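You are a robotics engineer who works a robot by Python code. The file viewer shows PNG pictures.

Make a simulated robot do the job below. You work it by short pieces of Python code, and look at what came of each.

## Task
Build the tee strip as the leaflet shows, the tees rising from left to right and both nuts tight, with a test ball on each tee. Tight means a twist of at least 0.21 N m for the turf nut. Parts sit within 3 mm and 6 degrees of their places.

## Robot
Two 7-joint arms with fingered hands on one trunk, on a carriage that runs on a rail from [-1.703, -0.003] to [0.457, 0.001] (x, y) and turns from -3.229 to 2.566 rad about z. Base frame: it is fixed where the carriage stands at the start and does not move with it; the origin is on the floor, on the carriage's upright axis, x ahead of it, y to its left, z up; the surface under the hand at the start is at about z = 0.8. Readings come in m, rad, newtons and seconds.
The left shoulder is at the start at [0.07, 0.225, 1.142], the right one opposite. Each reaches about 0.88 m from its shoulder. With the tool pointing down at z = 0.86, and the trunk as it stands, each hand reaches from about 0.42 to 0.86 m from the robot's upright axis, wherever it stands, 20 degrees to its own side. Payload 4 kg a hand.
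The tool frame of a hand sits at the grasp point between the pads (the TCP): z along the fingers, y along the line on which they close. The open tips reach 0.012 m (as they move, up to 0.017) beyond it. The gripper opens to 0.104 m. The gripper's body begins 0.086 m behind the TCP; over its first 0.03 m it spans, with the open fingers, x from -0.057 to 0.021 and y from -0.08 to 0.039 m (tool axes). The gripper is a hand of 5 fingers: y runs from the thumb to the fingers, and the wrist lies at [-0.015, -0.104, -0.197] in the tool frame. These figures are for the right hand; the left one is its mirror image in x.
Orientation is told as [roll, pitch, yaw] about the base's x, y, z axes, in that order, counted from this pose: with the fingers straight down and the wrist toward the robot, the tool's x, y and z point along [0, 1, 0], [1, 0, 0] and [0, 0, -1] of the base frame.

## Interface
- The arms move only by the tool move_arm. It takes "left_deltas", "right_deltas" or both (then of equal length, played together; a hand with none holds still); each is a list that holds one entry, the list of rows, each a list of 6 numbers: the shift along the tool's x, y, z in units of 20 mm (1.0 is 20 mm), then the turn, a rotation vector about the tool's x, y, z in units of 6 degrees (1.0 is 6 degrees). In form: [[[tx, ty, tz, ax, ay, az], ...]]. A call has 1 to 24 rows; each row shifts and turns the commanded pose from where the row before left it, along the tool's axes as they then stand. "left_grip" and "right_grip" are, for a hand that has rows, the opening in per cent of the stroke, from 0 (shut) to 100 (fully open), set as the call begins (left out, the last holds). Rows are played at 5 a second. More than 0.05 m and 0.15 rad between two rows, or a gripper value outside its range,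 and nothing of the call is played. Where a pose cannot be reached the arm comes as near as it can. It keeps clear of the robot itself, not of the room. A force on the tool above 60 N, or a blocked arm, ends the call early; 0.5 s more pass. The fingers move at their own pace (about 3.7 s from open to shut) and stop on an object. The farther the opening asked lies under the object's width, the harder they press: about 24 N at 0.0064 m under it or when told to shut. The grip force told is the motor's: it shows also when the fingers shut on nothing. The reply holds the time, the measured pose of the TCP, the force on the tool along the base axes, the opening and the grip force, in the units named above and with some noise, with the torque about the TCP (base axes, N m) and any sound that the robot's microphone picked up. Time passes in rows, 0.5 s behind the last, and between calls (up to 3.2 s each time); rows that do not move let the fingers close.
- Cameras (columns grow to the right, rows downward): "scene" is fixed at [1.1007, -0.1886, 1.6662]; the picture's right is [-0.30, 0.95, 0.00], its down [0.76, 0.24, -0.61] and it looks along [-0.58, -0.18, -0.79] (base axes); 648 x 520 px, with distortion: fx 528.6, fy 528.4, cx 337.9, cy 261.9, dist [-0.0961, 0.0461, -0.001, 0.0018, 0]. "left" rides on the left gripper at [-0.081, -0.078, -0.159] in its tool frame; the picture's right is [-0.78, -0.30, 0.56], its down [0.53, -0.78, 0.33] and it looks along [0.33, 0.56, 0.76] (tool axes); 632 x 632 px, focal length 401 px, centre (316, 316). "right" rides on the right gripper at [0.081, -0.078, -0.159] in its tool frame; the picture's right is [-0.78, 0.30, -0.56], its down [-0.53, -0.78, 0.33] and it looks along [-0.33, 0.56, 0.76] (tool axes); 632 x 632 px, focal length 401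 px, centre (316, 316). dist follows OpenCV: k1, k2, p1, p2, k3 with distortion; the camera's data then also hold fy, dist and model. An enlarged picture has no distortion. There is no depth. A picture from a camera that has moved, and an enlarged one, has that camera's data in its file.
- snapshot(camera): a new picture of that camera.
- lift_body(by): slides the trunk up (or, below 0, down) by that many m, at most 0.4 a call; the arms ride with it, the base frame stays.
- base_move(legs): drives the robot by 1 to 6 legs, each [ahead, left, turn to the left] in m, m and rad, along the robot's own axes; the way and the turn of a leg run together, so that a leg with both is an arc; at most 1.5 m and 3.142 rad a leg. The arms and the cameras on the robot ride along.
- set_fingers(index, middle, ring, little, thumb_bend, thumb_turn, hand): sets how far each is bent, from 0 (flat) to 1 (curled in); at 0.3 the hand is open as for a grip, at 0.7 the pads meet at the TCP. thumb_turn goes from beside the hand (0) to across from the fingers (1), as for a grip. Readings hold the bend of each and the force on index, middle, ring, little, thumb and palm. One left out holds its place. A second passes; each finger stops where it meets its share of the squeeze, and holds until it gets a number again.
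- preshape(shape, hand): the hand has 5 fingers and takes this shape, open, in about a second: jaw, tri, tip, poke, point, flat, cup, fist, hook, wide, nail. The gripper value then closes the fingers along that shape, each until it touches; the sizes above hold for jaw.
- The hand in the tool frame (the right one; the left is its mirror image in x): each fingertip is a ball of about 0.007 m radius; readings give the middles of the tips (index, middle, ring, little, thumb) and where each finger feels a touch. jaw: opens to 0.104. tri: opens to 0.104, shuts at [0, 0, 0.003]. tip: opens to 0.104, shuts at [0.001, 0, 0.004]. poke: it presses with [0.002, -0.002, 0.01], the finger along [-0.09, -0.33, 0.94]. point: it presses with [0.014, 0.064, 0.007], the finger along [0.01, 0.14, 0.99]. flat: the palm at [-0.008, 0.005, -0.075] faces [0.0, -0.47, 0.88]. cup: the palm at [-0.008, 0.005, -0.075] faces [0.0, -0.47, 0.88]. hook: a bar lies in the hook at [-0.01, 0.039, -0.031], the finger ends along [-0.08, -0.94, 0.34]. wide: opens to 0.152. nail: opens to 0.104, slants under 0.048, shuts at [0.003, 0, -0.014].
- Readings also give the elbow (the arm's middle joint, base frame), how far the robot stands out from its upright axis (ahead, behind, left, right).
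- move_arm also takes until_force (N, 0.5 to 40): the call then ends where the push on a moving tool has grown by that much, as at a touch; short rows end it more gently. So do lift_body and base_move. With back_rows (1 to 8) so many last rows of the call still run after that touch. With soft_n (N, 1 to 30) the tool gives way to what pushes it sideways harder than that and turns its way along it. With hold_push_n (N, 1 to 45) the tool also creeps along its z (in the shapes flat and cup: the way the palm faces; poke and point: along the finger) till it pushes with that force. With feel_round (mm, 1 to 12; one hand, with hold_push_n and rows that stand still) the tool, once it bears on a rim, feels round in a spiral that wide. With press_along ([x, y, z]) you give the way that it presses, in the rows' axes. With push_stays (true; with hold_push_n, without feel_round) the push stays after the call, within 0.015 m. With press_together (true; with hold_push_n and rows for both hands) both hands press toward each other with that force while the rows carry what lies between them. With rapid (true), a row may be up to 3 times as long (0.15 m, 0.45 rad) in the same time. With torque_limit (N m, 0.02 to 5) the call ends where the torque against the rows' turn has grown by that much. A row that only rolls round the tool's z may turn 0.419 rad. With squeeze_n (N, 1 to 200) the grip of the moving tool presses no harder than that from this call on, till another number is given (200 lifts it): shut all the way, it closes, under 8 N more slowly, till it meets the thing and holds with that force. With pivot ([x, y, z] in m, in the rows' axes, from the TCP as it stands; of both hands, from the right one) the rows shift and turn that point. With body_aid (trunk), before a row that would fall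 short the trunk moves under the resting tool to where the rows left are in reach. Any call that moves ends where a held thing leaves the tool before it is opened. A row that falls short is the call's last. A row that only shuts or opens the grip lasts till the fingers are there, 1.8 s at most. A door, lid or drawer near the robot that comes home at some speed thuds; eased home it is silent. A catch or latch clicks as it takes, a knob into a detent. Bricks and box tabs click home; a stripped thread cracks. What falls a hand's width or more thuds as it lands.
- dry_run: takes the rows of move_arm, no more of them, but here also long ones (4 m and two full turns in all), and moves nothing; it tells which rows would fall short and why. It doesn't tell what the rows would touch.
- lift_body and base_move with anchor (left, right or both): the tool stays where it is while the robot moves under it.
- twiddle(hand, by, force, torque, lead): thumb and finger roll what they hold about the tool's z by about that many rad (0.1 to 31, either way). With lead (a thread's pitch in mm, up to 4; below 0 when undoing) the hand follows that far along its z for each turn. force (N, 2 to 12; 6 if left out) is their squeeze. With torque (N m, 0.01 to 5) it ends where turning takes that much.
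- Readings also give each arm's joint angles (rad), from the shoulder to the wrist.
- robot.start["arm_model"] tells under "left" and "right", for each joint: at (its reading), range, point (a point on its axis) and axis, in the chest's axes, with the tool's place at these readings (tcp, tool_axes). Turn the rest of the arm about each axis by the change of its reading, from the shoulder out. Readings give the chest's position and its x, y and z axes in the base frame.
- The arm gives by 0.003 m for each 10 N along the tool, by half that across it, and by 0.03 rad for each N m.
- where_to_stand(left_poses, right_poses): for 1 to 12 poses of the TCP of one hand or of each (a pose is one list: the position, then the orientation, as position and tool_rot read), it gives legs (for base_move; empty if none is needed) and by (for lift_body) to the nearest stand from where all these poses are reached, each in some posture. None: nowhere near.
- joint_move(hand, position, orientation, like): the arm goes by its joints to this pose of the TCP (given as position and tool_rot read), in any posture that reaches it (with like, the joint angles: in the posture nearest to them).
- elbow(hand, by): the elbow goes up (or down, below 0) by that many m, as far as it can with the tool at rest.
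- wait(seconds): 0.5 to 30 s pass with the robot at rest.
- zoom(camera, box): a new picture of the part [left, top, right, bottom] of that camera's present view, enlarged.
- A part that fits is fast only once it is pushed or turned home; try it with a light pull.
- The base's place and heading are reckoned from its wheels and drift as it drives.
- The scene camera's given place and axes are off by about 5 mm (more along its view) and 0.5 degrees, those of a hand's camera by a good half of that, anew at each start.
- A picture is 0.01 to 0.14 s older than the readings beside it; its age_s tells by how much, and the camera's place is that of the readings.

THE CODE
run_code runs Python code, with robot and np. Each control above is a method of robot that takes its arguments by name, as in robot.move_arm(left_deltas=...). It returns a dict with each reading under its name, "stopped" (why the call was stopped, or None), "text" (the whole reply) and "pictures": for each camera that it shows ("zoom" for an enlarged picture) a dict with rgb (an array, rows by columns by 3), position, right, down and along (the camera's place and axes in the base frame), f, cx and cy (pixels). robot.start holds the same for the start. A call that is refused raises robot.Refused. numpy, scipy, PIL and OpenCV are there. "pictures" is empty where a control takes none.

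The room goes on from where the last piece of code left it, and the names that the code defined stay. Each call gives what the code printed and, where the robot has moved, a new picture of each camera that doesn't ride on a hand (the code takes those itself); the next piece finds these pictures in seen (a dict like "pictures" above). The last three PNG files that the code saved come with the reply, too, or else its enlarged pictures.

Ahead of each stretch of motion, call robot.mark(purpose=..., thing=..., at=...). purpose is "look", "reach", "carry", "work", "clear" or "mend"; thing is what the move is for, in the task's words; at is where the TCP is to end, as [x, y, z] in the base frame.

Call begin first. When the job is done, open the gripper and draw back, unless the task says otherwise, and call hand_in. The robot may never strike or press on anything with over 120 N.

Request:
begin()

```text
The code runs in /workdir/runs/start0.
time: 0.0
left_position: [0.6243, -0.0197, 1.1483]
left_tool_rot: [-0.001, -0.002, 0.001]
left_ft_force: [0.2, 0.4, 0.1]
left_ft_torque: [0.0, 0.03, -0.03]
left_width: 0.1035
left_grip_force: 0.1
left_shape: jaw
left_bend: [0.3, 0.3, 0.3, 0.3, 0.3, 0.97]
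left_finger forces: [0.0, 0.0, 0.0, 0.0, 0.0, 0.1]
left_fingertips: [[-0.0059, 0.0581, 0.0024], [0.0116, 0.059, 0.0041], [0.0281, 0.0598, -0.0007], [0.0426, 0.0571, -0.0192], [-0.0001, -0.0583, 0.002]]
left_joint angles: [1.428, -0.098, -0.618, 1.325, 0.4, -2.011, 0.7]
left_elbow: [0.4035, 0.1813, 1.1095]
right_position: [0.433, -0.4633, 1.1022]
right_tool_rot: [0.0, -0.002, 0.001]
right_ft_force: [-0.1, 0.8, -0.4]
right_ft_torque: [0.01, 0.02, 0.0]
right_width: 0.1039
right_grip_force: 0.1
right_shape: jaw
right_bend: [0.3, 0.3, 0.3, 0.3, 0.3, 0.97]
right_finger forces: [0.1, 0.1, 0.0, 0.0, 0.0, 0.1]
right_fingertips: [[0.0057, 0.0574, 0.0035], [-0.0107, 0.0588, 0.0047], [-0.0276, 0.059, 0.0], [-0.0429, 0.0573, -0.0194], [0.0002, -0.0587, 0.0019]]
right_joint angles: [0.185, 1.388, 0.489, 1.983, 1.428, -1.656, 0.323]
right_elbow: [0.0958, -0.5624, 1.0932]
trunk travel left (down, up): [-0.637, 0.303]
robot x, y, heading: [0.001, -0.0013, -0.005]
stands out: [0.701, 1.924, 0.285, 0.628]
chest position: [0.0001, 0.0007, 1.1412]
chest axes: [[1.0, 0.0, 0.0], [0.0, 1.0, 0.0], [0.0, 0.0, 1.0]]
at 0 s; pictures: scene
```

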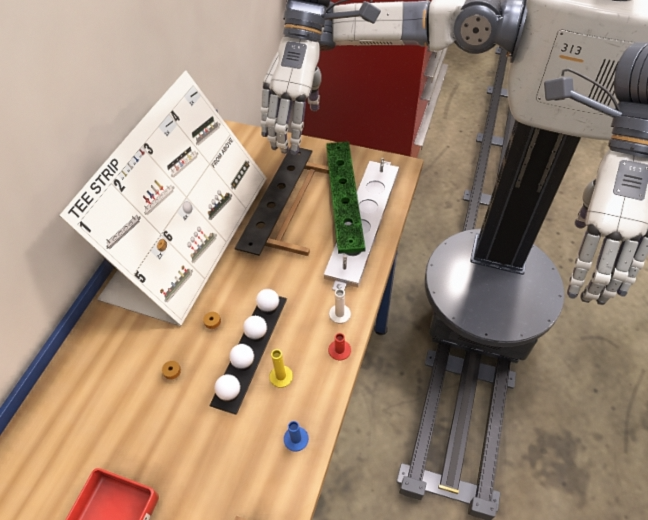

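```python
from PIL import Image
import cv2
def save(p,name):
    Image.fromarray(np.asarray(p['rgb']).astype(np.uint8)).save(name)
def zoom(cam,box,name=None):
    r=robot.zoom(camera=cam,box=box)
    p=r['pictures']['zoom']
    if name: save(p,name)
    return p
z1=zoom('scene',[50,60,290,330],'z1.png')
z2=zoom('scene',[220,130,420,330],'z2.png')
z3=zoom('scene',[150,270,370,470],'z3.png')
print({k:v for k,v in z1.items() if k!='rgb'}, z1['rgb'].shape)
print(robot.start.keys())
print(robot.start['arm_model'])
print({k:v for k,v in robot.start['pictures']['scene'].items() if k!='rgb'})
```

```text
{'position': array([ 1.1007, -0.1886,  1.6662]), 'right': array([-0.2969,  0.9549,  0.    ]), 'down': array([ 0.7571,  0.2354, -0.6095]), 'along': array([-0.582 , -0.181 , -0.7928]), 'f': 981.9, 'cx': 646.5, 'cy': 388.9, 'age_s': 0.083} (520, 648, 3)
dict_keys(['stopped', 'text', 'time', 'left_position', 'left_tool_rot', 'left_ft_force', 'left_ft_torque', 'left_width', 'left_grip_force', 'left_shape', 'left_bend', 'left_finger forces', 'left_fingertips', 'left_joint angles', 'left_elbow', 'right_position', 'right_tool_rot', 'right_ft_force', 'right_ft_torque', 'right_width', 'right_grip_force', 'right_shape', 'right_bend', 'right_finger forces', 'right_fingertips', 'right_joint angles', 'right_elbow', 'trunk travel left (down, up)', 'robot x, y, heading', 'stands out', 'chest position', 'chest axes', 'pictures', 'arm_model'])
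{'left': {'at': [1.42855, -0.09774, -0.61732, 1.32505, 0.39916, -2.0101, 0.69935], 'range': [[-1.15192, 2.96706], [-0.40143, 2.56563], [-2.56563, 2.56563], [0.03491, 2.51327], [-2.86234, 2.86234], [-2.00713, 2.00713], [-3.00197, 3.00197]], 'point': [[0.07, 0.155, 0.0], [0.07, 0.225, 0.0], [0.1705, 0.215, -0.0144], [0.4061, 0.1803, -0.0317], [0.4554, 0.1215, 0.0391], [0.5202, -0.0052, 0.2037], [0.5533, -0.0052, 0.1597]], 'axis': [[0.0, -1.0, 0.0], [0.1418, 0.0, 0.9899], [-0.9852, 0.0976, 0.1411], [-0.1608, -0.8115, -0.5618], [-0.2976, 0.5826, -0.7563], [-0.514, -0.7654, -0.3873], [-0.6016, -0.0002, 0.7988]], 'slides': [False, False, False, False, False, False, False], 'tcp': [0.6246, -0.0202, 0.0064], 'tool_axes': [[-0.0003, 1.0, 0.0001], [1.0, 0.0003, -0.0003], [-0.0003, 0.0001, -1.0]]}, 'right': {'at': [0.18588, 1.38701, 0.48887, 1.98322, 1.42855, -1.65649, 0.32219], 'range': [[-1.15192, 2.96706], [-0.40143, 2.56563], [-2.56563, 2.56563], [0.03491, 2.51327], [-2.86234, 2.86234], [-2.00713, 2.00713], [-3.00197, 3.00197]], 'point': [[0.07, -0.155, 0.0], [0.07, -0.225, 0.0], [0.0734, -0.3253, -0.0183], [0.0971, -0.561, -0.0487], [0.176, -0.5474, 0.0182], [0.329, -0.4788, 0.1568], [0.3621, -0.4788, 0.1129]], 'axis': [[0.0, -1.0, 0.0], [-0.9828, 0.0, -0.1848], [0.0338, -0.9832, -0.1796], [-0.6219, -0.1613, 0.7663], [0.7033, 0.3154, 0.6371], [0.2528, -0.9486, 0.1905], [0.6018, 0.0, -0.7986]], 'slides': [False, False, False, False, False, False, False], 'tcp': [0.4335, -0.4638, -0.0404], 'tool_axes': [[0.0, 1.0, 0.0], [1.0, 0.0, 0.0], [0.0, 0.0, -1.0]]}}
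{'position': array([ 1.1007, -0.1886,  1.6662]), 'right': array([-0.2969,  0.9549,  0.    ]), 'down': array([ 0.7571,  0.2354, -0.6095]), 'along': array([-0.582 , -0.181 , -0.7928]), 'f': 528.6, 'cx': 337.9, 'cy': 261.9, 'fy': 528.4, 'dist': array([-0.0961,  0.0461, -0.001 ,  0.0018,  0.    ]), 'model': 'radial', 'age_s': 0.083}
at 0 s; pictures: z1.png, z2.png, z3.png
```

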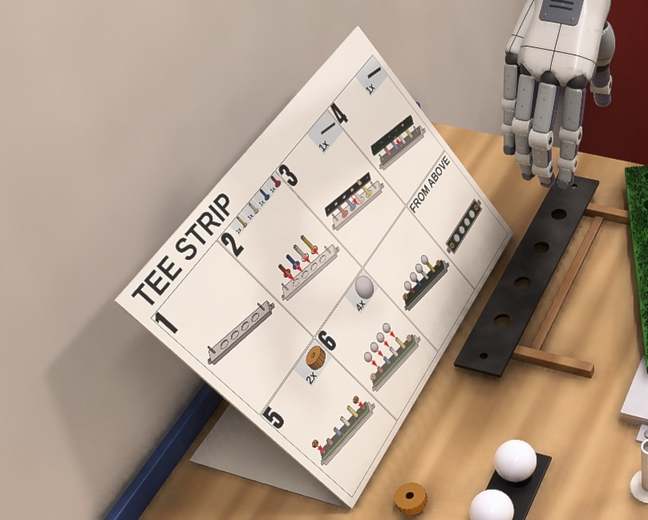

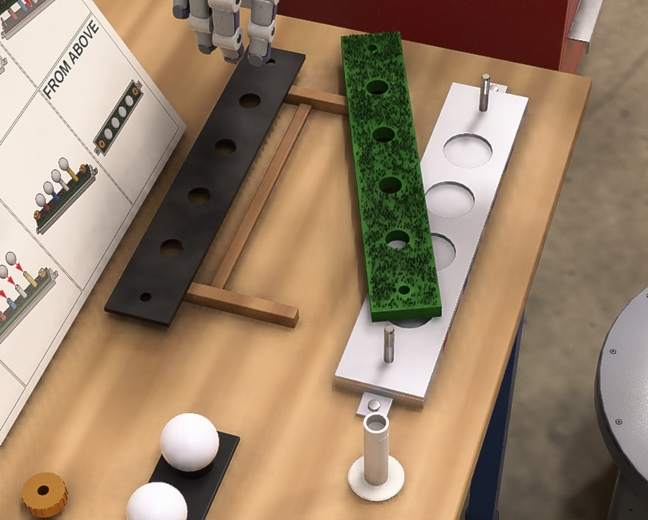

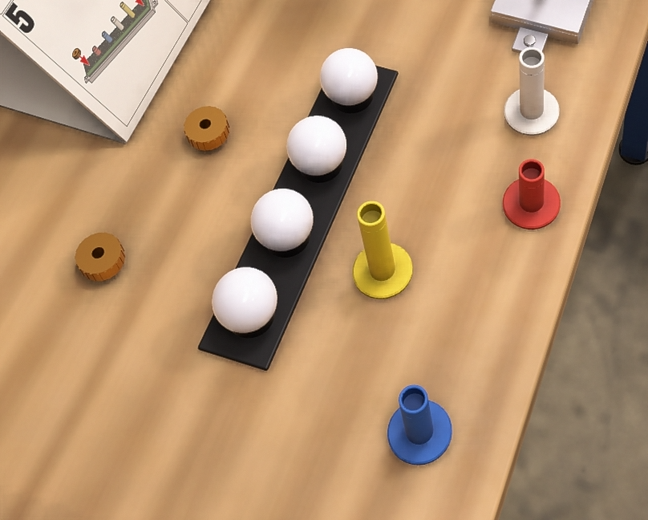

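```python
def ray(p,u,v):
    if 'dist' in p and p.get('dist') is not None:
        K=np.array([[p['f'],0,p['cx']],[0,p.get('fy',p['f']),p['cy']],[0,0,1]])
        xy=cv2.undistortPoints(np.array([[[u,v]]],float),K,np.array(p['dist'],float))[0,0]
    else:
        xy=[(u-p['cx'])/p['f'],(v-p['cy'])/p['f']]
    d=np.array(p['right'])*xy[0]+np.array(p['down'])*xy[1]+np.array(p['along'])
    return np.array(p['position'],float),d/np.linalg.norm(d)
def onz(p,u,v,z):
    o,d=ray(p,u,v); return o+d*(z-o[2])/d[2]
def proj(p,X):
    X=np.atleast_2d(np.array(X,float))-np.array(p['position'])
    c=np.stack([X@np.array(p['right']),X@np.array(p['down']),X@np.array(p['along'])],1)
    if 'dist' in p and p.get('dist') is not None:
        K=np.array([[p['f'],0,p['cx']],[0,p.get('fy',p['f']),p['cy']],[0,0,1]])
        return cv2.projectPoints(c,np.zeros(3),np.zeros(3),K,np.array(p['dist'],float))[0][:,0,:]
    return np.stack([p['cx']+p['f']*c[:,0]/c[:,2],p['cy']+p['f']*c[:,1]/c[:,2]],1)
S0=robot.start['pictures']['scene']
# leaflet corners in z1
TL,TR,BR,BL=(115,299),(358,27),(512,236),(351,508)
bl=onz(z1,*BL,0.8); br=onz(z1,*BR,0.8)
print(bl,br,np.linalg.norm(bl-br))
e=(br-bl)/np.linalg.norm(br-bl)
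o,d=ray(z1,*TL); tl=o+d*((bl-o)@e)/(d@e)
o,d=ray(z1,*TR); tr=o+d*((br-o)@e)/(d@e)
print(tl,tr)
tiles=[]
for x0 in [50,130,190]:
    for y0 in [60,130,195,250]:
        tiles.append(zoom('scene',[x0,y0,x0+108,y0+87]))
W,H=1600,1100
src=np.array([[0,0],[W,0],[W,H],[0,H]],np.float32)
out=np.zeros((H,W,3));wt=np.zeros((H,W,1))
for t in tiles:
    pts=[]
    for c in (TL,TR,BR,BL):
        o,d=ray(z1,*c); pts.append(proj(t,o+d)[0])
    Hm=cv2.getPerspectiveTransform(np.array(pts,np.float32),src)
    out+=cv2.warpPerspective(t['rgb'].astype(np.float32),Hm,(W,H),flags=cv2.INTER_LINEAR)
    wt+=cv2.warpPerspective(np.ones(t['rgb'].shape[:2],np.float32),Hm,(W,H))[...,None]
leaf=(out/np.maximum(wt,1e-3)).clip(0,255).astype(np.uint8)
Image.fromarray(leaf).save('leaf.png')
```

```text
[ 0.70012889 -0.62815275  0.8       ] [ 0.28248893 -0.62109544  0.8       ] 0.41769958056610956
[ 0.69756695 -0.77976402  1.06060821] [ 0.27996976 -0.77017619  1.06359425]
at 0 s; pictures: leaf.png
```

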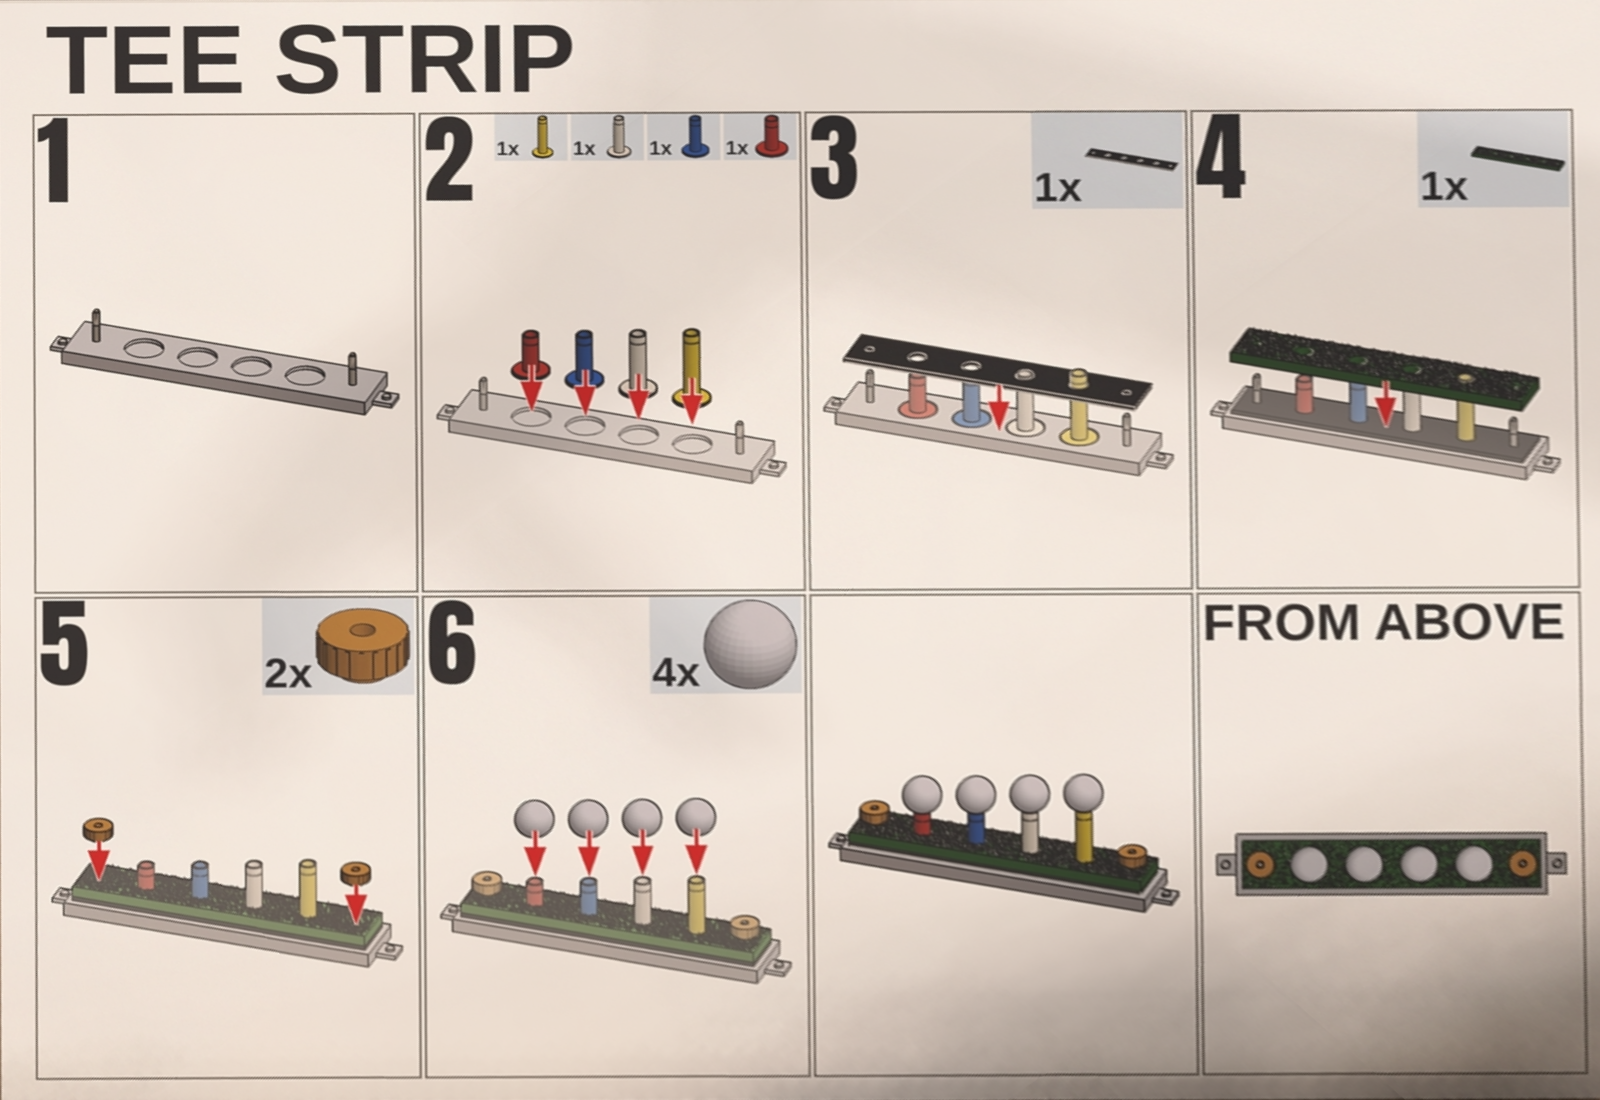

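```python
def snap(cam,name=None):
    r=robot.snapshot(camera=cam); p=r['pictures'][cam]
    if name: save(p,name)
    return p
R0=snap('right','r.png'); L0=snap('left','l.png')
za=zoom('scene',[305,215,413,302],'za.png')
print({k:v for k,v in R0.items() if k!='rgb'})
print({k:v for k,v in L0.items() if k!='rgb'})
```

```text
{'position': array([ 0.3557, -0.3832,  1.2598]), 'right': array([ 0.2964, -0.7765,  0.556 ]), 'down': array([-0.7772, -0.5345, -0.3321]), 'along': array([ 0.5551, -0.3337, -0.7619]), 'f': 400.6, 'cx': 316.0, 'cy': 316.0, 'age_s': 0.034}
{'position': array([ 0.5453, -0.1009,  1.3084]), 'right': array([-0.2945, -0.777 , -0.5563]), 'down': array([-0.7781,  0.533 , -0.3325]), 'along': array([ 0.5548,  0.335 , -0.7615]), 'f': 400.6, 'cx': 316.0, 'cy': 316.0, 'age_s': 0.036}
at 0 s; pictures: r.png, l.png, za.png
```

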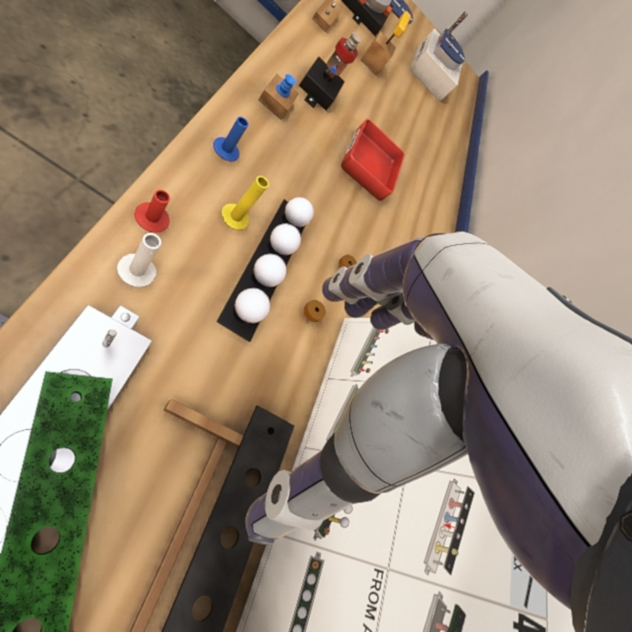

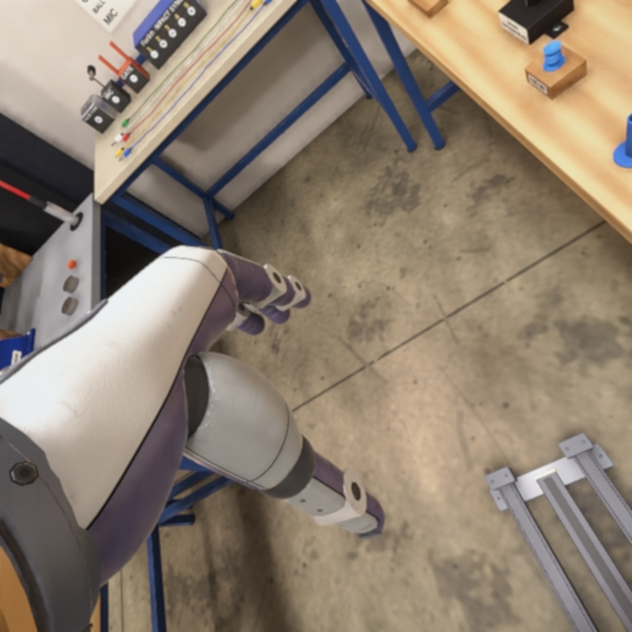

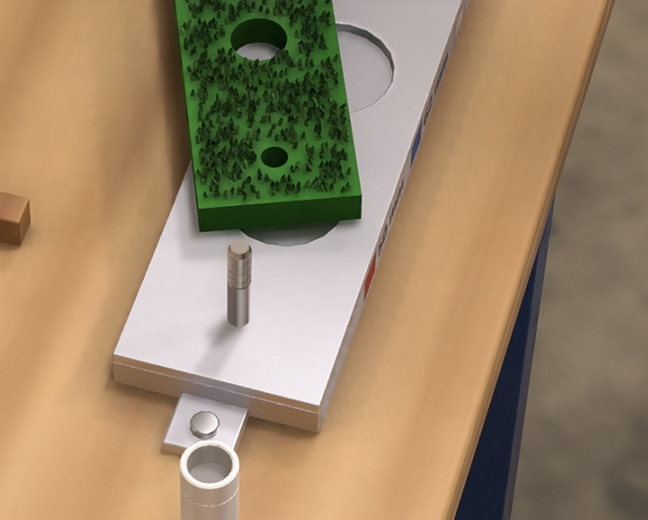

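```python
zb=zoom('scene',[305,135,413,222],'zb.png')
zc=zoom('scene',[225,180,333,267],'zc.png')
zd=zoom('scene',[255,280,363,367],'zd.png')
```

```text
at 0 s; pictures: zb.png, zc.png, zd.png
```

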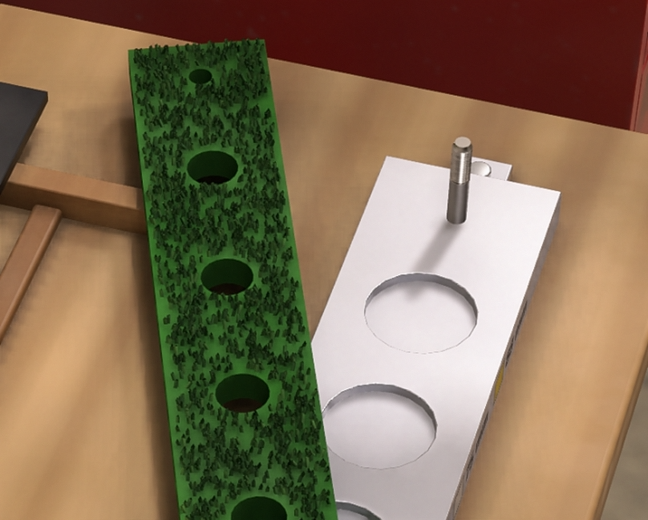

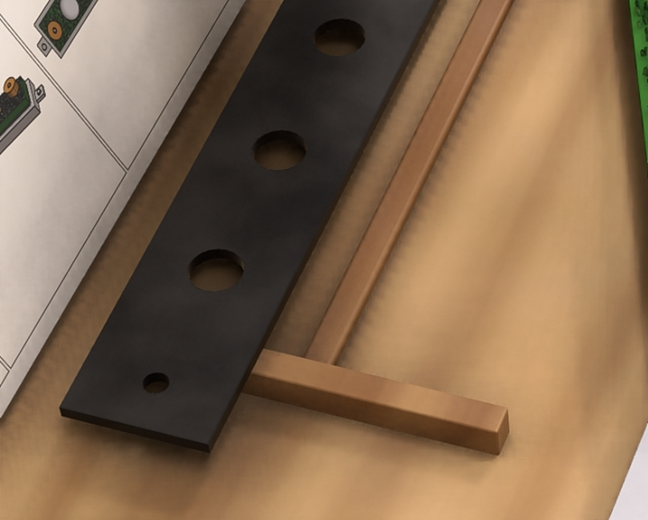

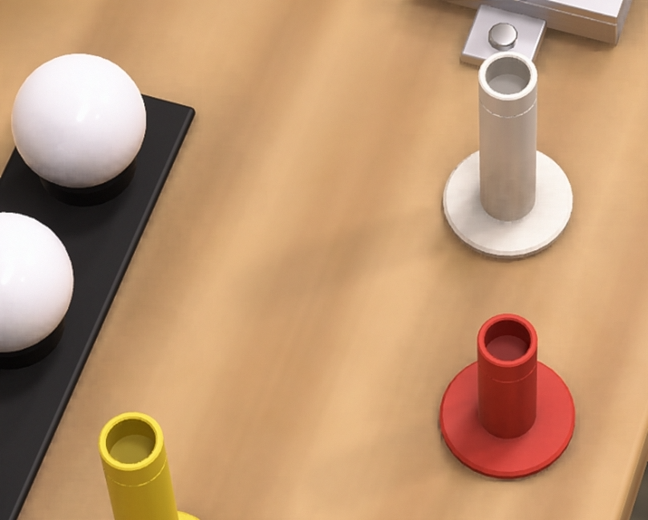

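```python
ra=zoom('right',[20,280,180,440],'ra.png')
rb=zoom('right',[105,105,295,295],'rb.png')
rc=zoom('right',[205,185,365,345],'rc.png')
```

```text
at 0 s; pictures: ra.png, rb.png, rc.png
```

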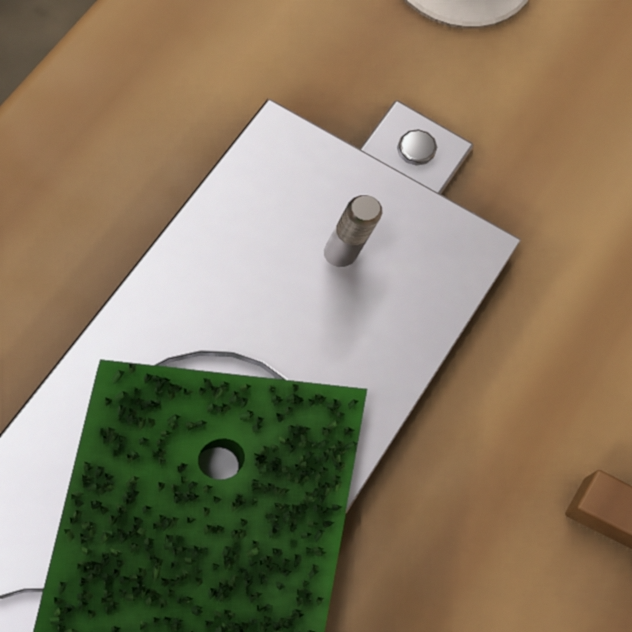

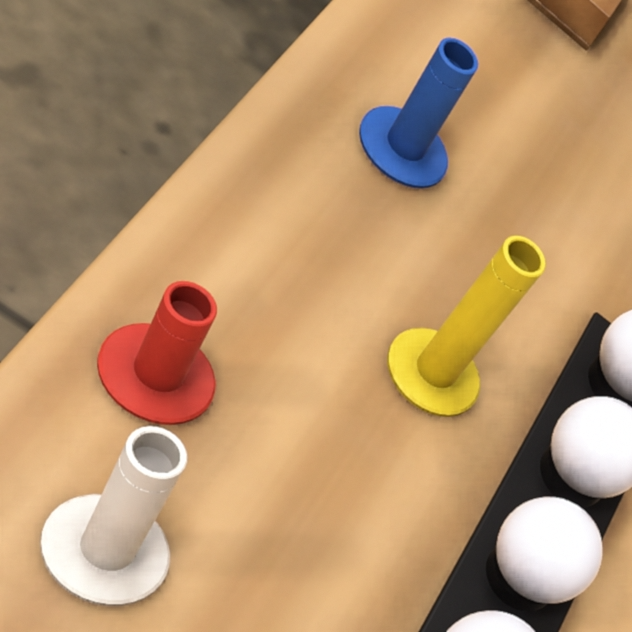

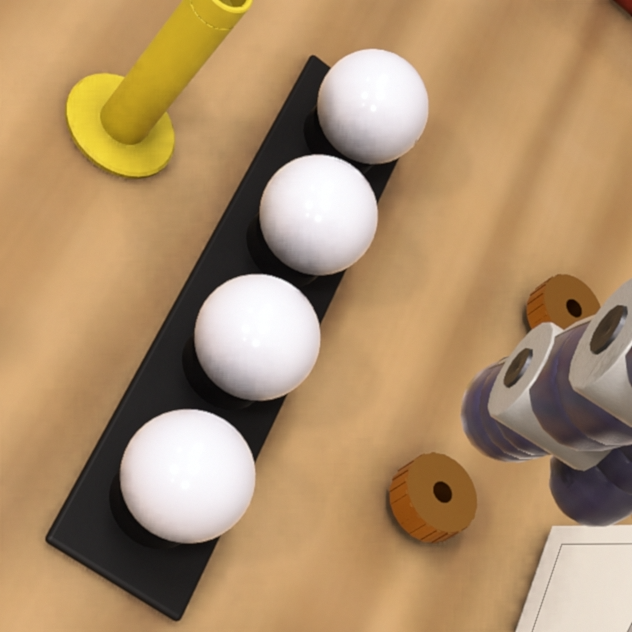

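```python
ze=zoom('scene',[205,335,345,457],'ze.png')
zf=zoom('scene',[140,300,248,387],'zf.png')
rd=zoom('right',[0,332,300,632],'rd.png')
def tri(*obs):
    A=np.zeros((3,3));b=np.zeros(3);rs=[]
    for p,u,v in obs:
        o,d=ray(p,u,v);M=np.eye(3)-np.outer(d,d);A+=M;b+=M@o;rs.append((o,M))
    X=np.linalg.solve(A,b)
    return X,[round(float(np.linalg.norm(M@(X-o)))*1000,1) for o,M in rs]
np.set_printoptions(precision=4,suppress=True,linewidth=160)
F={
'stud1top':[(za,239.5,248),(ra,365.5,208)],
'stud1bot':[(za,238,319),(ra,340,252)],
'baseC_near':[(za,319.5,405),(ra,267.5,99.5)],
'baseC_far':[(za,114,353),(ra,519.5,240.5)],
'screw':[(za,204.5,423),(ra,418,146)],
'turfh1':[(za,274.5,156.5),(ra,221,459)],
'turfc1':[(za,361,195.5),(ra,100,360)],
'turfc2':[(za,197.5,208),(ra,366.5,389)],
'white_top':[(zd,508,75),(rb,156.5,452)],
'red_top':[(zd,507.5,340),(rb,190.5,303)],
'yel_top':[(zd,131,441),(rb,523.5,256.5)],
'white_fl':[(zd,508,201.5),(rb,105.5,548)],
'red_fl':[(zd,508,415),(rb,156.5,371.5)],
'ball1':[(zd,79,121),(rc,188,476)],
'trayc':[(zd,195,108),(rc,47,539)],
'rackend':[(zc,509,408),(ra,598,470)],
}
for k,v in F.items(): print(k,*tri(*v))
```

```text
stud1top [ 0.4947 -0.3659  0.8626] [2.9, 2.9]
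stud1bot [ 0.4949 -0.3659  0.8244] [2.8, 2.8]
baseC_near [ 0.5208 -0.3302  0.8242] [2.9, 2.9]
baseC_far [ 0.5207 -0.401   0.8249] [2.9, 2.9]
screw [ 0.5332 -0.3658  0.8162] [2.9, 2.9]
turfh1 [ 0.4354 -0.3713  0.8389] [3.1, 3.1]
turfc1 [ 0.4431 -0.3384  0.8386] [3.0, 3.0]
turfc2 [ 0.4641 -0.3895  0.8384] [2.7, 2.7]
white_top [ 0.5911 -0.3463  0.8822] [2.7, 2.7]
red_top [ 0.6648 -0.3235  0.8573] [2.6, 2.6]
yel_top [ 0.7452 -0.4066  0.8946] [2.3, 2.3]
white_fl [ 0.5915 -0.3458  0.8109] [2.6, 2.6]
red_fl [ 0.6648 -0.3231  0.8113] [2.5, 2.5]
ball1 [ 0.6194 -0.479   0.8392] [2.5, 2.5]
trayc [ 0.5881 -0.4541  0.8127] [2.7, 2.7]
rackend [ 0.4734 -0.4471  0.8342] [3.8, 3.8]
at 0 s; pictures: ze.png, zf.png, rd.png
```

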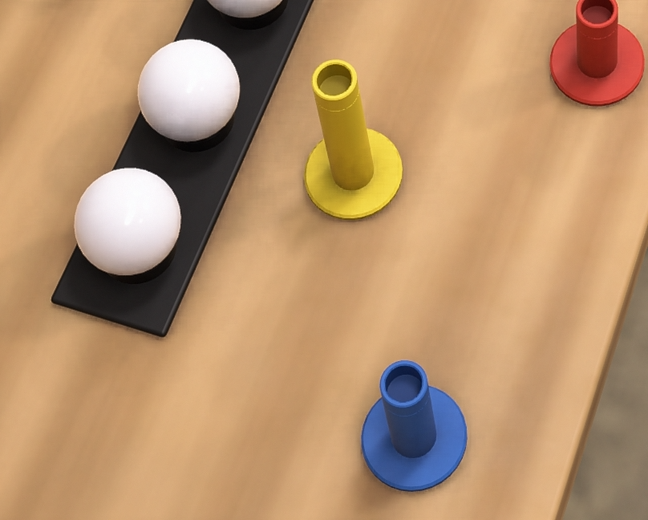

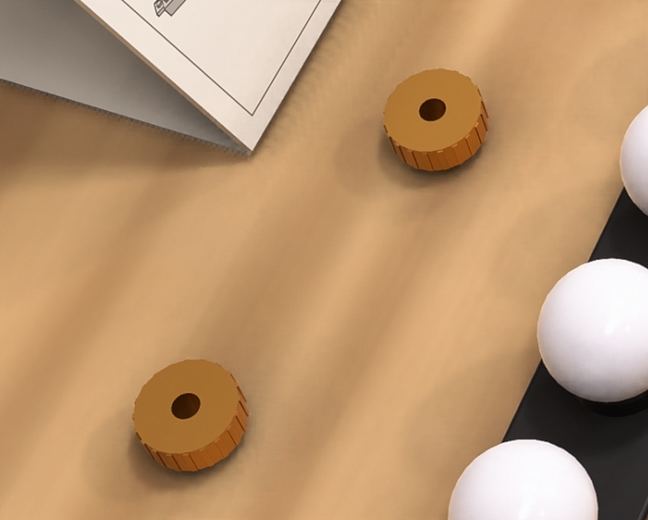

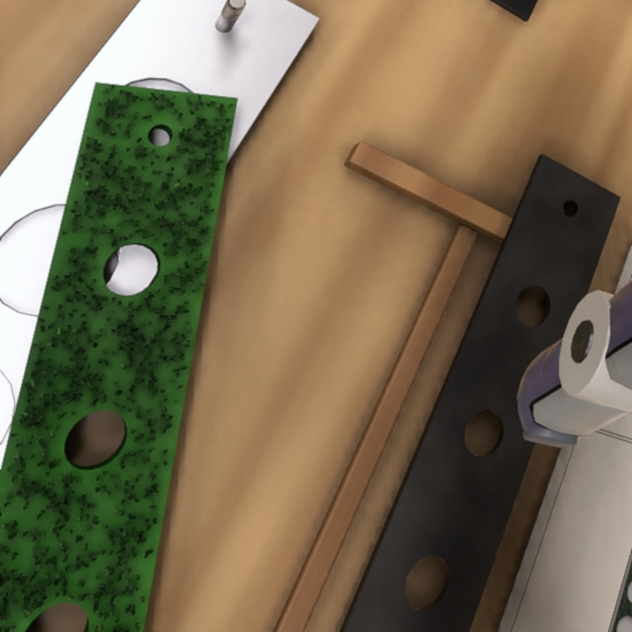

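```python
F.update({
'rackend':[(zc,509,408),(rd,360,141.5)],
'blue_top':[(ze,404.5,383.5),(rb,458,56.5)],
'blue_fl':[(ze,414.5,436.5),(rb,404,146)],
'yel_fl':[(ze,354,172),(rb,434.5,370)],
'ball4':[(ze,127.5,221.5),(rc,373,106)],
'ball3':[(ze,189,90),(rc,318.5,214.5)],
'ball2':[(z3,316.5,145.5),(rc,257.5,337)],
'nut1':[(zf,432.5,109.5),(rc,443,492)],
'nut2':[(zf,186,406),(rc,574,308)],
'blk_s1':[(zc,156,383),(rd,570.5,208)],
'blk_h1':[(zc,216.5,270.5),(rd,532.5,305.5)],
'blk_h2':[(zc,279.5,150),(rd,484.5,433.5)],
'blk_h3':[(zc,339.5,37),(rd,427.5,583)],
'blk_c1':[(zc,208.5,445),(rd,542,155)],
'blk_c2':[(zc,60.5,407),(rd,620,198)],
'turf_h1':[(za,259,38.5),(rd,131.5,269.5)],
'turf_h2':[(zb,243,392.5),(rd,95.5,439)],
})
P={}
for k,v in F.items():
    P[k]=tri(*v)[0]; print(k,*tri(*v))
zt=0.8245
for k,(p,u,v,z) in {'stud2bot':(zb,456.5,218,zt),'stud2top':(zb,462.5,142.5,.8626),'pock4':(zb,421,312.5,zt),'pock3':(zb,379,426,zt),'bc3':(zb,560,192,zt),'bc4':(zb,387,155.5,zt),
 'turf_h3':(zb,227,276,.8387),'turf_h4':(zb,213,167,.8387),'turf_s2':(zb,200.5,76.5,.8387),'turfc3':(zb,265,39,.8387),'turfc4':(zb,129,49.5,.8387),
 'blk_h4':(z2,250,100.5,.829),'blk_s2':(z2,270.5,62,.829),'blk_c3':(z2,305,54,.829),'rack2a':(zb,20,165,zt),'rack2b':(zb,140,189,zt),'rack2c':(zb,10,181,zt),'rack1a':(zc,263,349,zt),'rack1b':(zc,252,371,zt),
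 'tablecorner':(z2,592,78,.807),'tableedge':(z3,497,519,.807),'tableback':(S0,226,121,.807)}.items():
    P[k]=onz(p,u,v,z);print(k,P[k])
```

```text
stud1top [ 0.4947 -0.3659  0.8626] [2.9, 2.9]
stud1bot [ 0.4949 -0.3659  0.8244] [2.8, 2.8]
baseC_near [ 0.5208 -0.3302  0.8242] [2.9, 2.9]
baseC_far [ 0.5207 -0.401   0.8249] [2.9, 2.9]
screw [ 0.5332 -0.3658  0.8162] [2.9, 2.9]
turfh1 [ 0.4354 -0.3713  0.8389] [3.1, 3.1]
turfc1 [ 0.4431 -0.3384  0.8386] [3.0, 3.0]
turfc2 [ 0.4641 -0.3895  0.8384] [2.7, 2.7]
white_top [ 0.5911 -0.3463  0.8822] [2.7, 2.7]
red_top [ 0.6648 -0.3235  0.8573] [2.6, 2.6]
yel_top [ 0.7452 -0.4066  0.8946] [2.3, 2.3]
white_fl [ 0.5915 -0.3458  0.8109] [2.6, 2.6]
red_fl [ 0.6648 -0.3231  0.8113] [2.5, 2.5]
ball1 [ 0.6194 -0.479   0.8392] [2.5, 2.5]
trayc [ 0.5881 -0.4541  0.8127] [2.7, 2.7]
rackend [ 0.4732 -0.447   0.8339] [3.6, 3.6]
blue_top [ 0.8429 -0.3433  0.8689] [2.5, 2.5]
blue_fl [ 0.8429 -0.3431  0.8112] [2.4, 2.4]
yel_fl [ 0.7452 -0.4061  0.812 ] [2.5, 2.5]
ball4 [ 0.8036 -0.4787  0.839 ] [2.4, 2.4]
ball3 [ 0.742  -0.4788  0.8392] [2.4, 2.4]
ball2 [ 0.6807 -0.479   0.8391] [2.4, 2.4]
nut1 [ 0.6812 -0.5684  0.8266] [2.4, 2.4]
nut2 [ 0.7968 -0.5938  0.8262] [2.3, 2.3]
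blk_s1 [ 0.4952 -0.5673  0.8298] [2.3, 2.3]
blk_h1 [ 0.4411 -0.5669  0.8301] [2.2, 2.2]
blk_h2 [ 0.3802 -0.567   0.8311] [2.3, 2.3]
blk_h3 [ 0.3202 -0.5664  0.8328] [2.3, 2.3]
blk_c1 [ 0.5142 -0.5402  0.8282] [2.4, 2.4]
blk_c2 [ 0.5142 -0.5947  0.829 ] [2.1, 2.1]
turf_h1 [ 0.3851 -0.3918  0.8389] [3.1, 3.1]
turf_h2 [ 0.3295 -0.4146  0.8397] [3.1, 3.1]
stud2bot [ 0.1997 -0.3633  0.8245]
stud2top [ 0.1992 -0.3636  0.8626]
pock4 [ 0.2544 -0.3632  0.8245]
pock3 [ 0.3163 -0.3628  0.8245]
bc3 [ 0.1731 -0.3281  0.8245]
bc4 [ 0.1728 -0.3987  0.8245]
turf_h3 [ 0.2715 -0.4352  0.8387]
turf_h4 [ 0.215  -0.4582  0.8387]
turf_s2 [ 0.1655 -0.4786  0.8387]
turfc3 [ 0.1358 -0.4605  0.8387]
turfc4 [ 0.1583 -0.5111  0.8387]
blk_h4 [ 0.2557 -0.5655  0.829 ]
blk_s2 [ 0.2013 -0.5656  0.829 ]
blk_c3 [ 0.1813 -0.5388  0.829 ]
rack2a [ 0.2214 -0.5362  0.8245]
rack2b [ 0.2206 -0.4865  0.8245]
rack2c [ 0.2314 -0.5369  0.8245]
rack1a [ 0.4666 -0.5374  0.8245]
rack1b [ 0.477  -0.5373  0.8245]
tablecorner [ 0.1094 -0.28    0.807 ]
tableedge [ 0.8783 -0.2771  0.807 ]
tableback [ 0.1132 -0.8024  0.807 ]
at 0 s; pictures: none, as the robot has not moved
```

```python
zg=zoom('scene',[260,0,520,208],'zg.png')
zh=zoom('scene',[240,60,348,160],'zh.png')
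zi=zoom('scene',[530,140,648,320],'zi.png')
```

```text
at 0 s; pictures: zg.png, zh.png, zi.png
```

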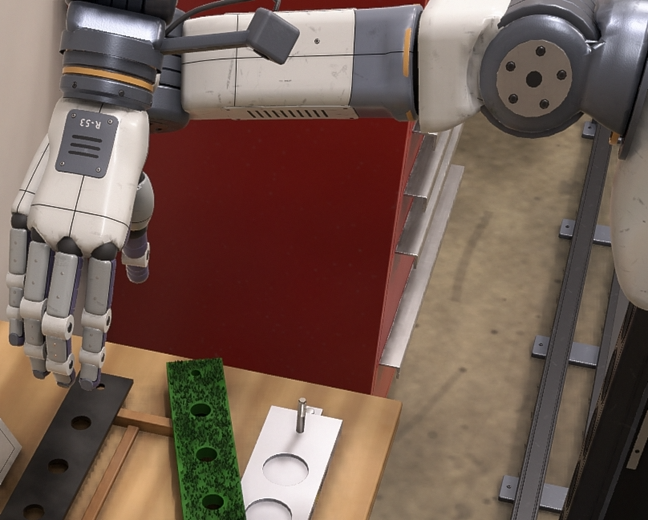

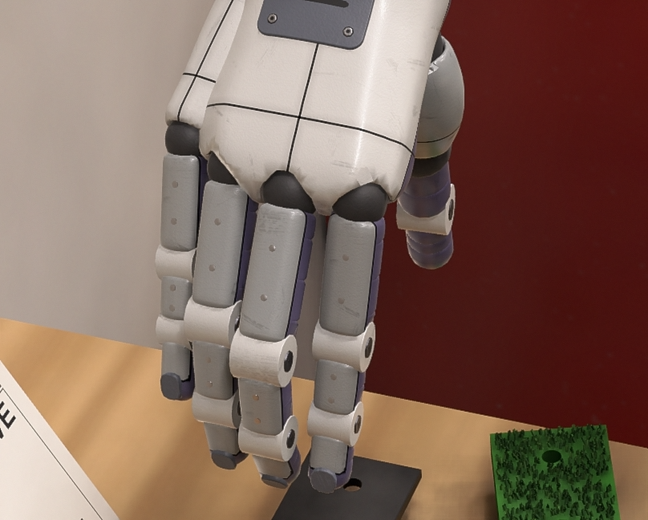

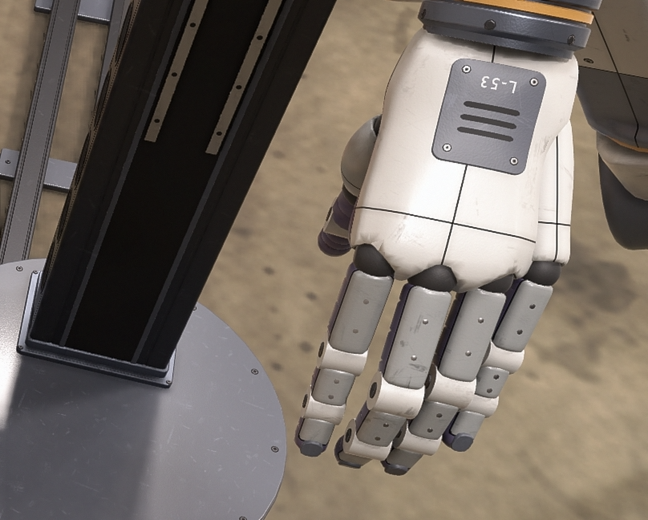

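```python
from scipy.spatial.transform import Rotation as Rot
from scipy.optimize import least_squares
AM=robot.start['arm_model']
RD=np.array([[0,1,0],[1,0,0],[0,0,-1.]]).T
def rpy2R(rpy): return Rot.from_euler('xyz',rpy).as_matrix()@RD
def R2rpy(R): return Rot.from_matrix(R@RD.T).as_euler('xyz')
def yawR(deg): return rpy2R([0,0,np.radians(deg)])
def rod(a,t):
    K=np.array([[0,-a[2],a[1]],[a[2],0,-a[0]],[-a[1],a[0],0]]);return np.eye(3)+np.sin(t)*K+(1-np.cos(t))*K@K
MM={h:dict(at=np.array(AM[h]['at']),pt=np.array(AM[h]['point']),ax=np.array([np.array(a)/np.linalg.norm(a) for a in AM[h]['axis']]),rg=np.array(AM[h]['range']),tcp=np.array(AM[h]['tcp']),R=np.array(AM[h]['tool_axes']).T) for h in AM}
def fk(h,q,full=False):
    m=MM[h];R=np.eye(3);t=np.zeros(3);pts=[];axs=[]
    for i in range(7):
        pts.append(R@m['pt'][i]+t);axs.append(R@m['ax'][i])
        Ri=rod(m['ax'][i],q[i]-m['at'][i]);ti=m['pt'][i]-Ri@m['pt'][i]
        t=R@ti+t;R=R@Ri
    if full: return R@m['tcp']+t,R@m['R'],np.array(pts),np.array(axs)
    return R@m['tcp']+t,R@m['R']
def ik(h,p,R,q0=None,it=60):
    m=MM[h];lo,hi=m['rg'].T;mid=(lo+hi)/2;hw=(hi-lo)/2
    q=np.array(q0 if q0 is not None else [0.5,0.7,0,1.5,1.0,-1.5,0.4],float)
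    for k in range(it):
        x,Rx,pts,axs=fk(h,q,True)
        e=np.r_[p-x,0.3*Rot.from_matrix(R@Rx.T).as_rotvec()]
        J=np.vstack([np.cross(axs,x-pts).T,0.3*axs.T])
        Jp=J.T@np.linalg.inv(J@J.T+1e-4*np.eye(6))
        g=-((q-mid)/hw)**5*0.5 if k<it-8 else np.zeros(7)
        dq=Jp@e+(np.eye(7)-Jp@J)@g
        dq*=min(1,0.4/max(1e-9,np.abs(dq).max()))
        q=np.clip(q+dq,lo,hi)
    x,Rx,pts,axs=fk(h,q,True)
    err=np.linalg.norm(np.r_[p-x,0.3*Rot.from_matrix(R@Rx.T).as_rotvec()])
    return q,err,np.minimum(q-lo,hi-q).min(),pts
def ikw(h,p,R,st,q0=None):
    Rc=rod([0,0,1],np.radians(st[1]));c=np.array([st[0],0,st[2]])
    q,err,mg,pts=ik(h,Rc.T@(np.array(p)-c),Rc.T@R,q0)
    return q,err,mg,pts@Rc.T+c
tasks=[('left','red',[.665,-.323,.845],[-60,-30,-90]),('left','blue',[.843,-.343,.855],[-60,-30,-90]),('left','white',[.591,-.346,.87],[-60,-30,-90]),
('left','p1',[.44,-.365,.86],[-90,-60,-120]),('left','p4',[.255,-.365,.895],[-90,-60,-120]),('left','p4hi',[.255,-.365,.99],[-90,-60,-120]),
('left','blk',[.348,-.567,.827],[-90]),('left','blkhi',[.347,-.365,.93],[-90]),('left','blklo',[.347,-.365,.827],[-90]),
('left','nut2',[.797,-.594,.82],[-60,-90]),('left','s1',[.495,-.365,.86],[-90,-60]),('left','s2',[.2,-.365,.86],[-90,-120]),
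('right','turf',[.30,-.425,.832],[-68]),('right','turfhi',[.347,-.365,.94],[-90]),('right','turflo',[.347,-.365,.837],[-90])]
import time
t0=time.time();res=[]
for x0 in [0.1,0.2,0.3,0.4]:
  for hd in [-60,-75,-90,-105]:
    for H in [1.14,1.27,1.40]:
        ms=[]
        for h,n,p,ys in tasks:
            b=-1
            for y in ys:
                q,err,mg,_=ikw(h,p,yawR(y),(x0,hd,H))
                b=max(b,mg if err<1e-3 else -err)
                if b>0.35:break
            ms.append(b)
        res.append((min(ms),x0,hd,H,ms))
res.sort(key=lambda r:-r[0])
print([t[1] for t in tasks])
for r in res[:16]: print(r[1:4],np.round(r[4],2))
print(time.time()-t0)
```

```text
['red', 'blue', 'white', 'p1', 'p4', 'p4hi', 'blk', 'blkhi', 'blklo', 'nut2', 's1', 's2', 'turf', 'turfhi', 'turflo']
(0.4, -105, 1.4) [0.4  0.44 0.39 0.53 0.38 0.47 0.62 0.49 0.59 0.96 0.47 0.48 0.7  0.55 0.6 ]
(0.3, -90, 1.4) [0.56 0.74 0.47 0.54 0.49 0.36 0.6  0.44 0.7  0.81 0.52 0.4  0.69 0.44 0.51]
(0.3, -105, 1.4) [0.4  0.5  0.39 0.44 0.55 0.33 0.76 0.31 0.63 1.01 0.43 0.48 0.52 0.36 0.39]
(0.4, -90, 1.4) [0.51 0.66 0.49 0.66 0.46 0.46 0.39 0.44 0.5  0.84 0.58 0.31 0.79 0.4  0.71]
(0.3, -75, 1.4) [0.66 0.96 0.59 0.68 0.39 0.54 0.33 0.57 0.59 0.29 0.65 0.39 0.74 0.46 0.59]
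(0.3, -75, 1.27) [0.33 0.62 0.33 0.39 0.51 0.39 0.47 0.25 0.52 0.86 0.34 0.4  0.37 0.19 0.39]
(0.3, -90, 1.27) [0.24 0.53 0.17 0.24 0.34 0.21 0.7  0.15 0.37 0.99 0.18 0.53 0.54 0.2  0.4 ]
(0.2, -105, 1.4) [0.41 0.7  0.45 0.44 0.4  0.24 0.87 0.21 0.55 0.57 0.45 0.59 0.29 0.14 0.13]
(0.4, -90, 1.27) [0.18 0.4  0.24 0.3  0.44 0.43 0.51 0.21 0.4  0.84 0.31 0.32 0.42 0.12 0.33]
(0.2, -75, 1.27) [0.43 0.91 0.35 0.37 0.36 0.23 0.66 0.18 0.4  0.64 0.32 0.4  0.56 0.12 0.29]
(0.2, -60, 1.14) [0.38 0.88 0.36 0.37 0.38 0.38 0.43 0.26 0.33 0.45 0.3  0.43 0.14 0.21 0.09]
(0.3, -75, 1.14) [0.1  0.43 0.13 0.14 0.37 0.37 0.54 0.21 0.2  0.8  0.13 0.34 0.11 0.08 0.15]
(0.4, -105, 1.27) [0.07 0.39 0.09 0.27 0.36 0.29 0.57 0.22 0.43 0.85 0.17 0.45 0.6  0.19 0.49]
(0.2, -75, 1.14) [0.32 0.73 0.18 0.17 0.34 0.34 0.7  0.06 0.14 0.91 0.11 0.34 0.33 0.39 0.07]
(0.3, -60, 1.27) [0.44 0.78 0.41 0.49 0.34 0.29 0.15 0.34 0.45 0.51 0.47 0.21 0.22 0.02 0.25]
(0.4, -75, 1.4) [0.62 0.76 0.62 0.58 0.28 0.28 0.02 0.36 0.37 0.63 0.69 0.12 0.66 0.27 0.59]
14.63300085067749
at 0 s; pictures: none, as the robot has not moved
```

```python
def emul(p,yaw,st):
    Rc=rod([0,0,1],np.radians(st[1]));c=np.array([st[0],0,st[2]])
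    pp=Rc.T@(np.array(p)-c)+[0,0,1.142]
    return [float(v) for v in pp]+[0,0,float(np.radians(yaw-st[1]))]
for st in [(0.32,-87,1.40),(0.3,-80,1.36)]:
    print(st)
    for h,n,p,ys in tasks:
        r=robot.where_to_stand(**{h+'_poses':[emul(p,ys[0],st)]})
        print('  ',n,r['text'][:160].replace('\n',' | '))
r=robot.where_to_stand(left_poses=[list(p)+[0,0,np.radians(ys[0])] for h,n,p,ys in tasks if h=='left'])
print(r)
```

```text
(0.32, -87, 1.4)
   red legs: [] | by: 0.0
   blue legs: [] | by: 0.0
   white legs: [] | by: 0.0
   p1 legs: [] | by: 0.0
   p4 legs: [] | by: 0.0
   p4hi legs: [] | by: 0.0
   blk legs: [] | by: -0.1
   blkhi legs: [] | by: 0.0
   blklo legs: [] | by: 0.0
   nut2 legs: [] | by: -0.2
   s1 legs: [] | by: 0.0
   s2 legs: [] | by: 0.0
   turf legs: [] | by: 0.0
   turfhi legs: [] | by: 0.0
   turflo legs: [] | by: 0.0
(0.3, -80, 1.36)
   red legs: [] | by: 0.0
   blue legs: [] | by: 0.0
   white legs: [] | by: 0.0
   p1 legs: [] | by: 0.0
   p4 legs: [] | by: 0.0
   p4hi legs: [] | by: 0.0
   blk legs: [] | by: -0.1
   blkhi legs: [] | by: 0.0
   blklo legs: [] | by: 0.0
   nut2 legs: [[0.0734, 0.0001, 0.0]] | by: -0.1
   s1 legs: [] | by: 0.0
   s2 legs: [] | by: 0.0
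   turf legs: [] | by: 0.0
   turfhi legs: [] | by: 0.0
   turflo legs: [] | by: 0.0
{'stopped': None, 'text': 'legs: [[0.2234, 0.0004, 0.0], [0.0, 0.0, -1.047]]\nby: -0.1', 'legs': [[0.2234, 0.0004, 0.0], [0.0, 0.0, -1.047]], 'by': -0.1, 'pictures': {}}
at 0 s; pictures: scene
```

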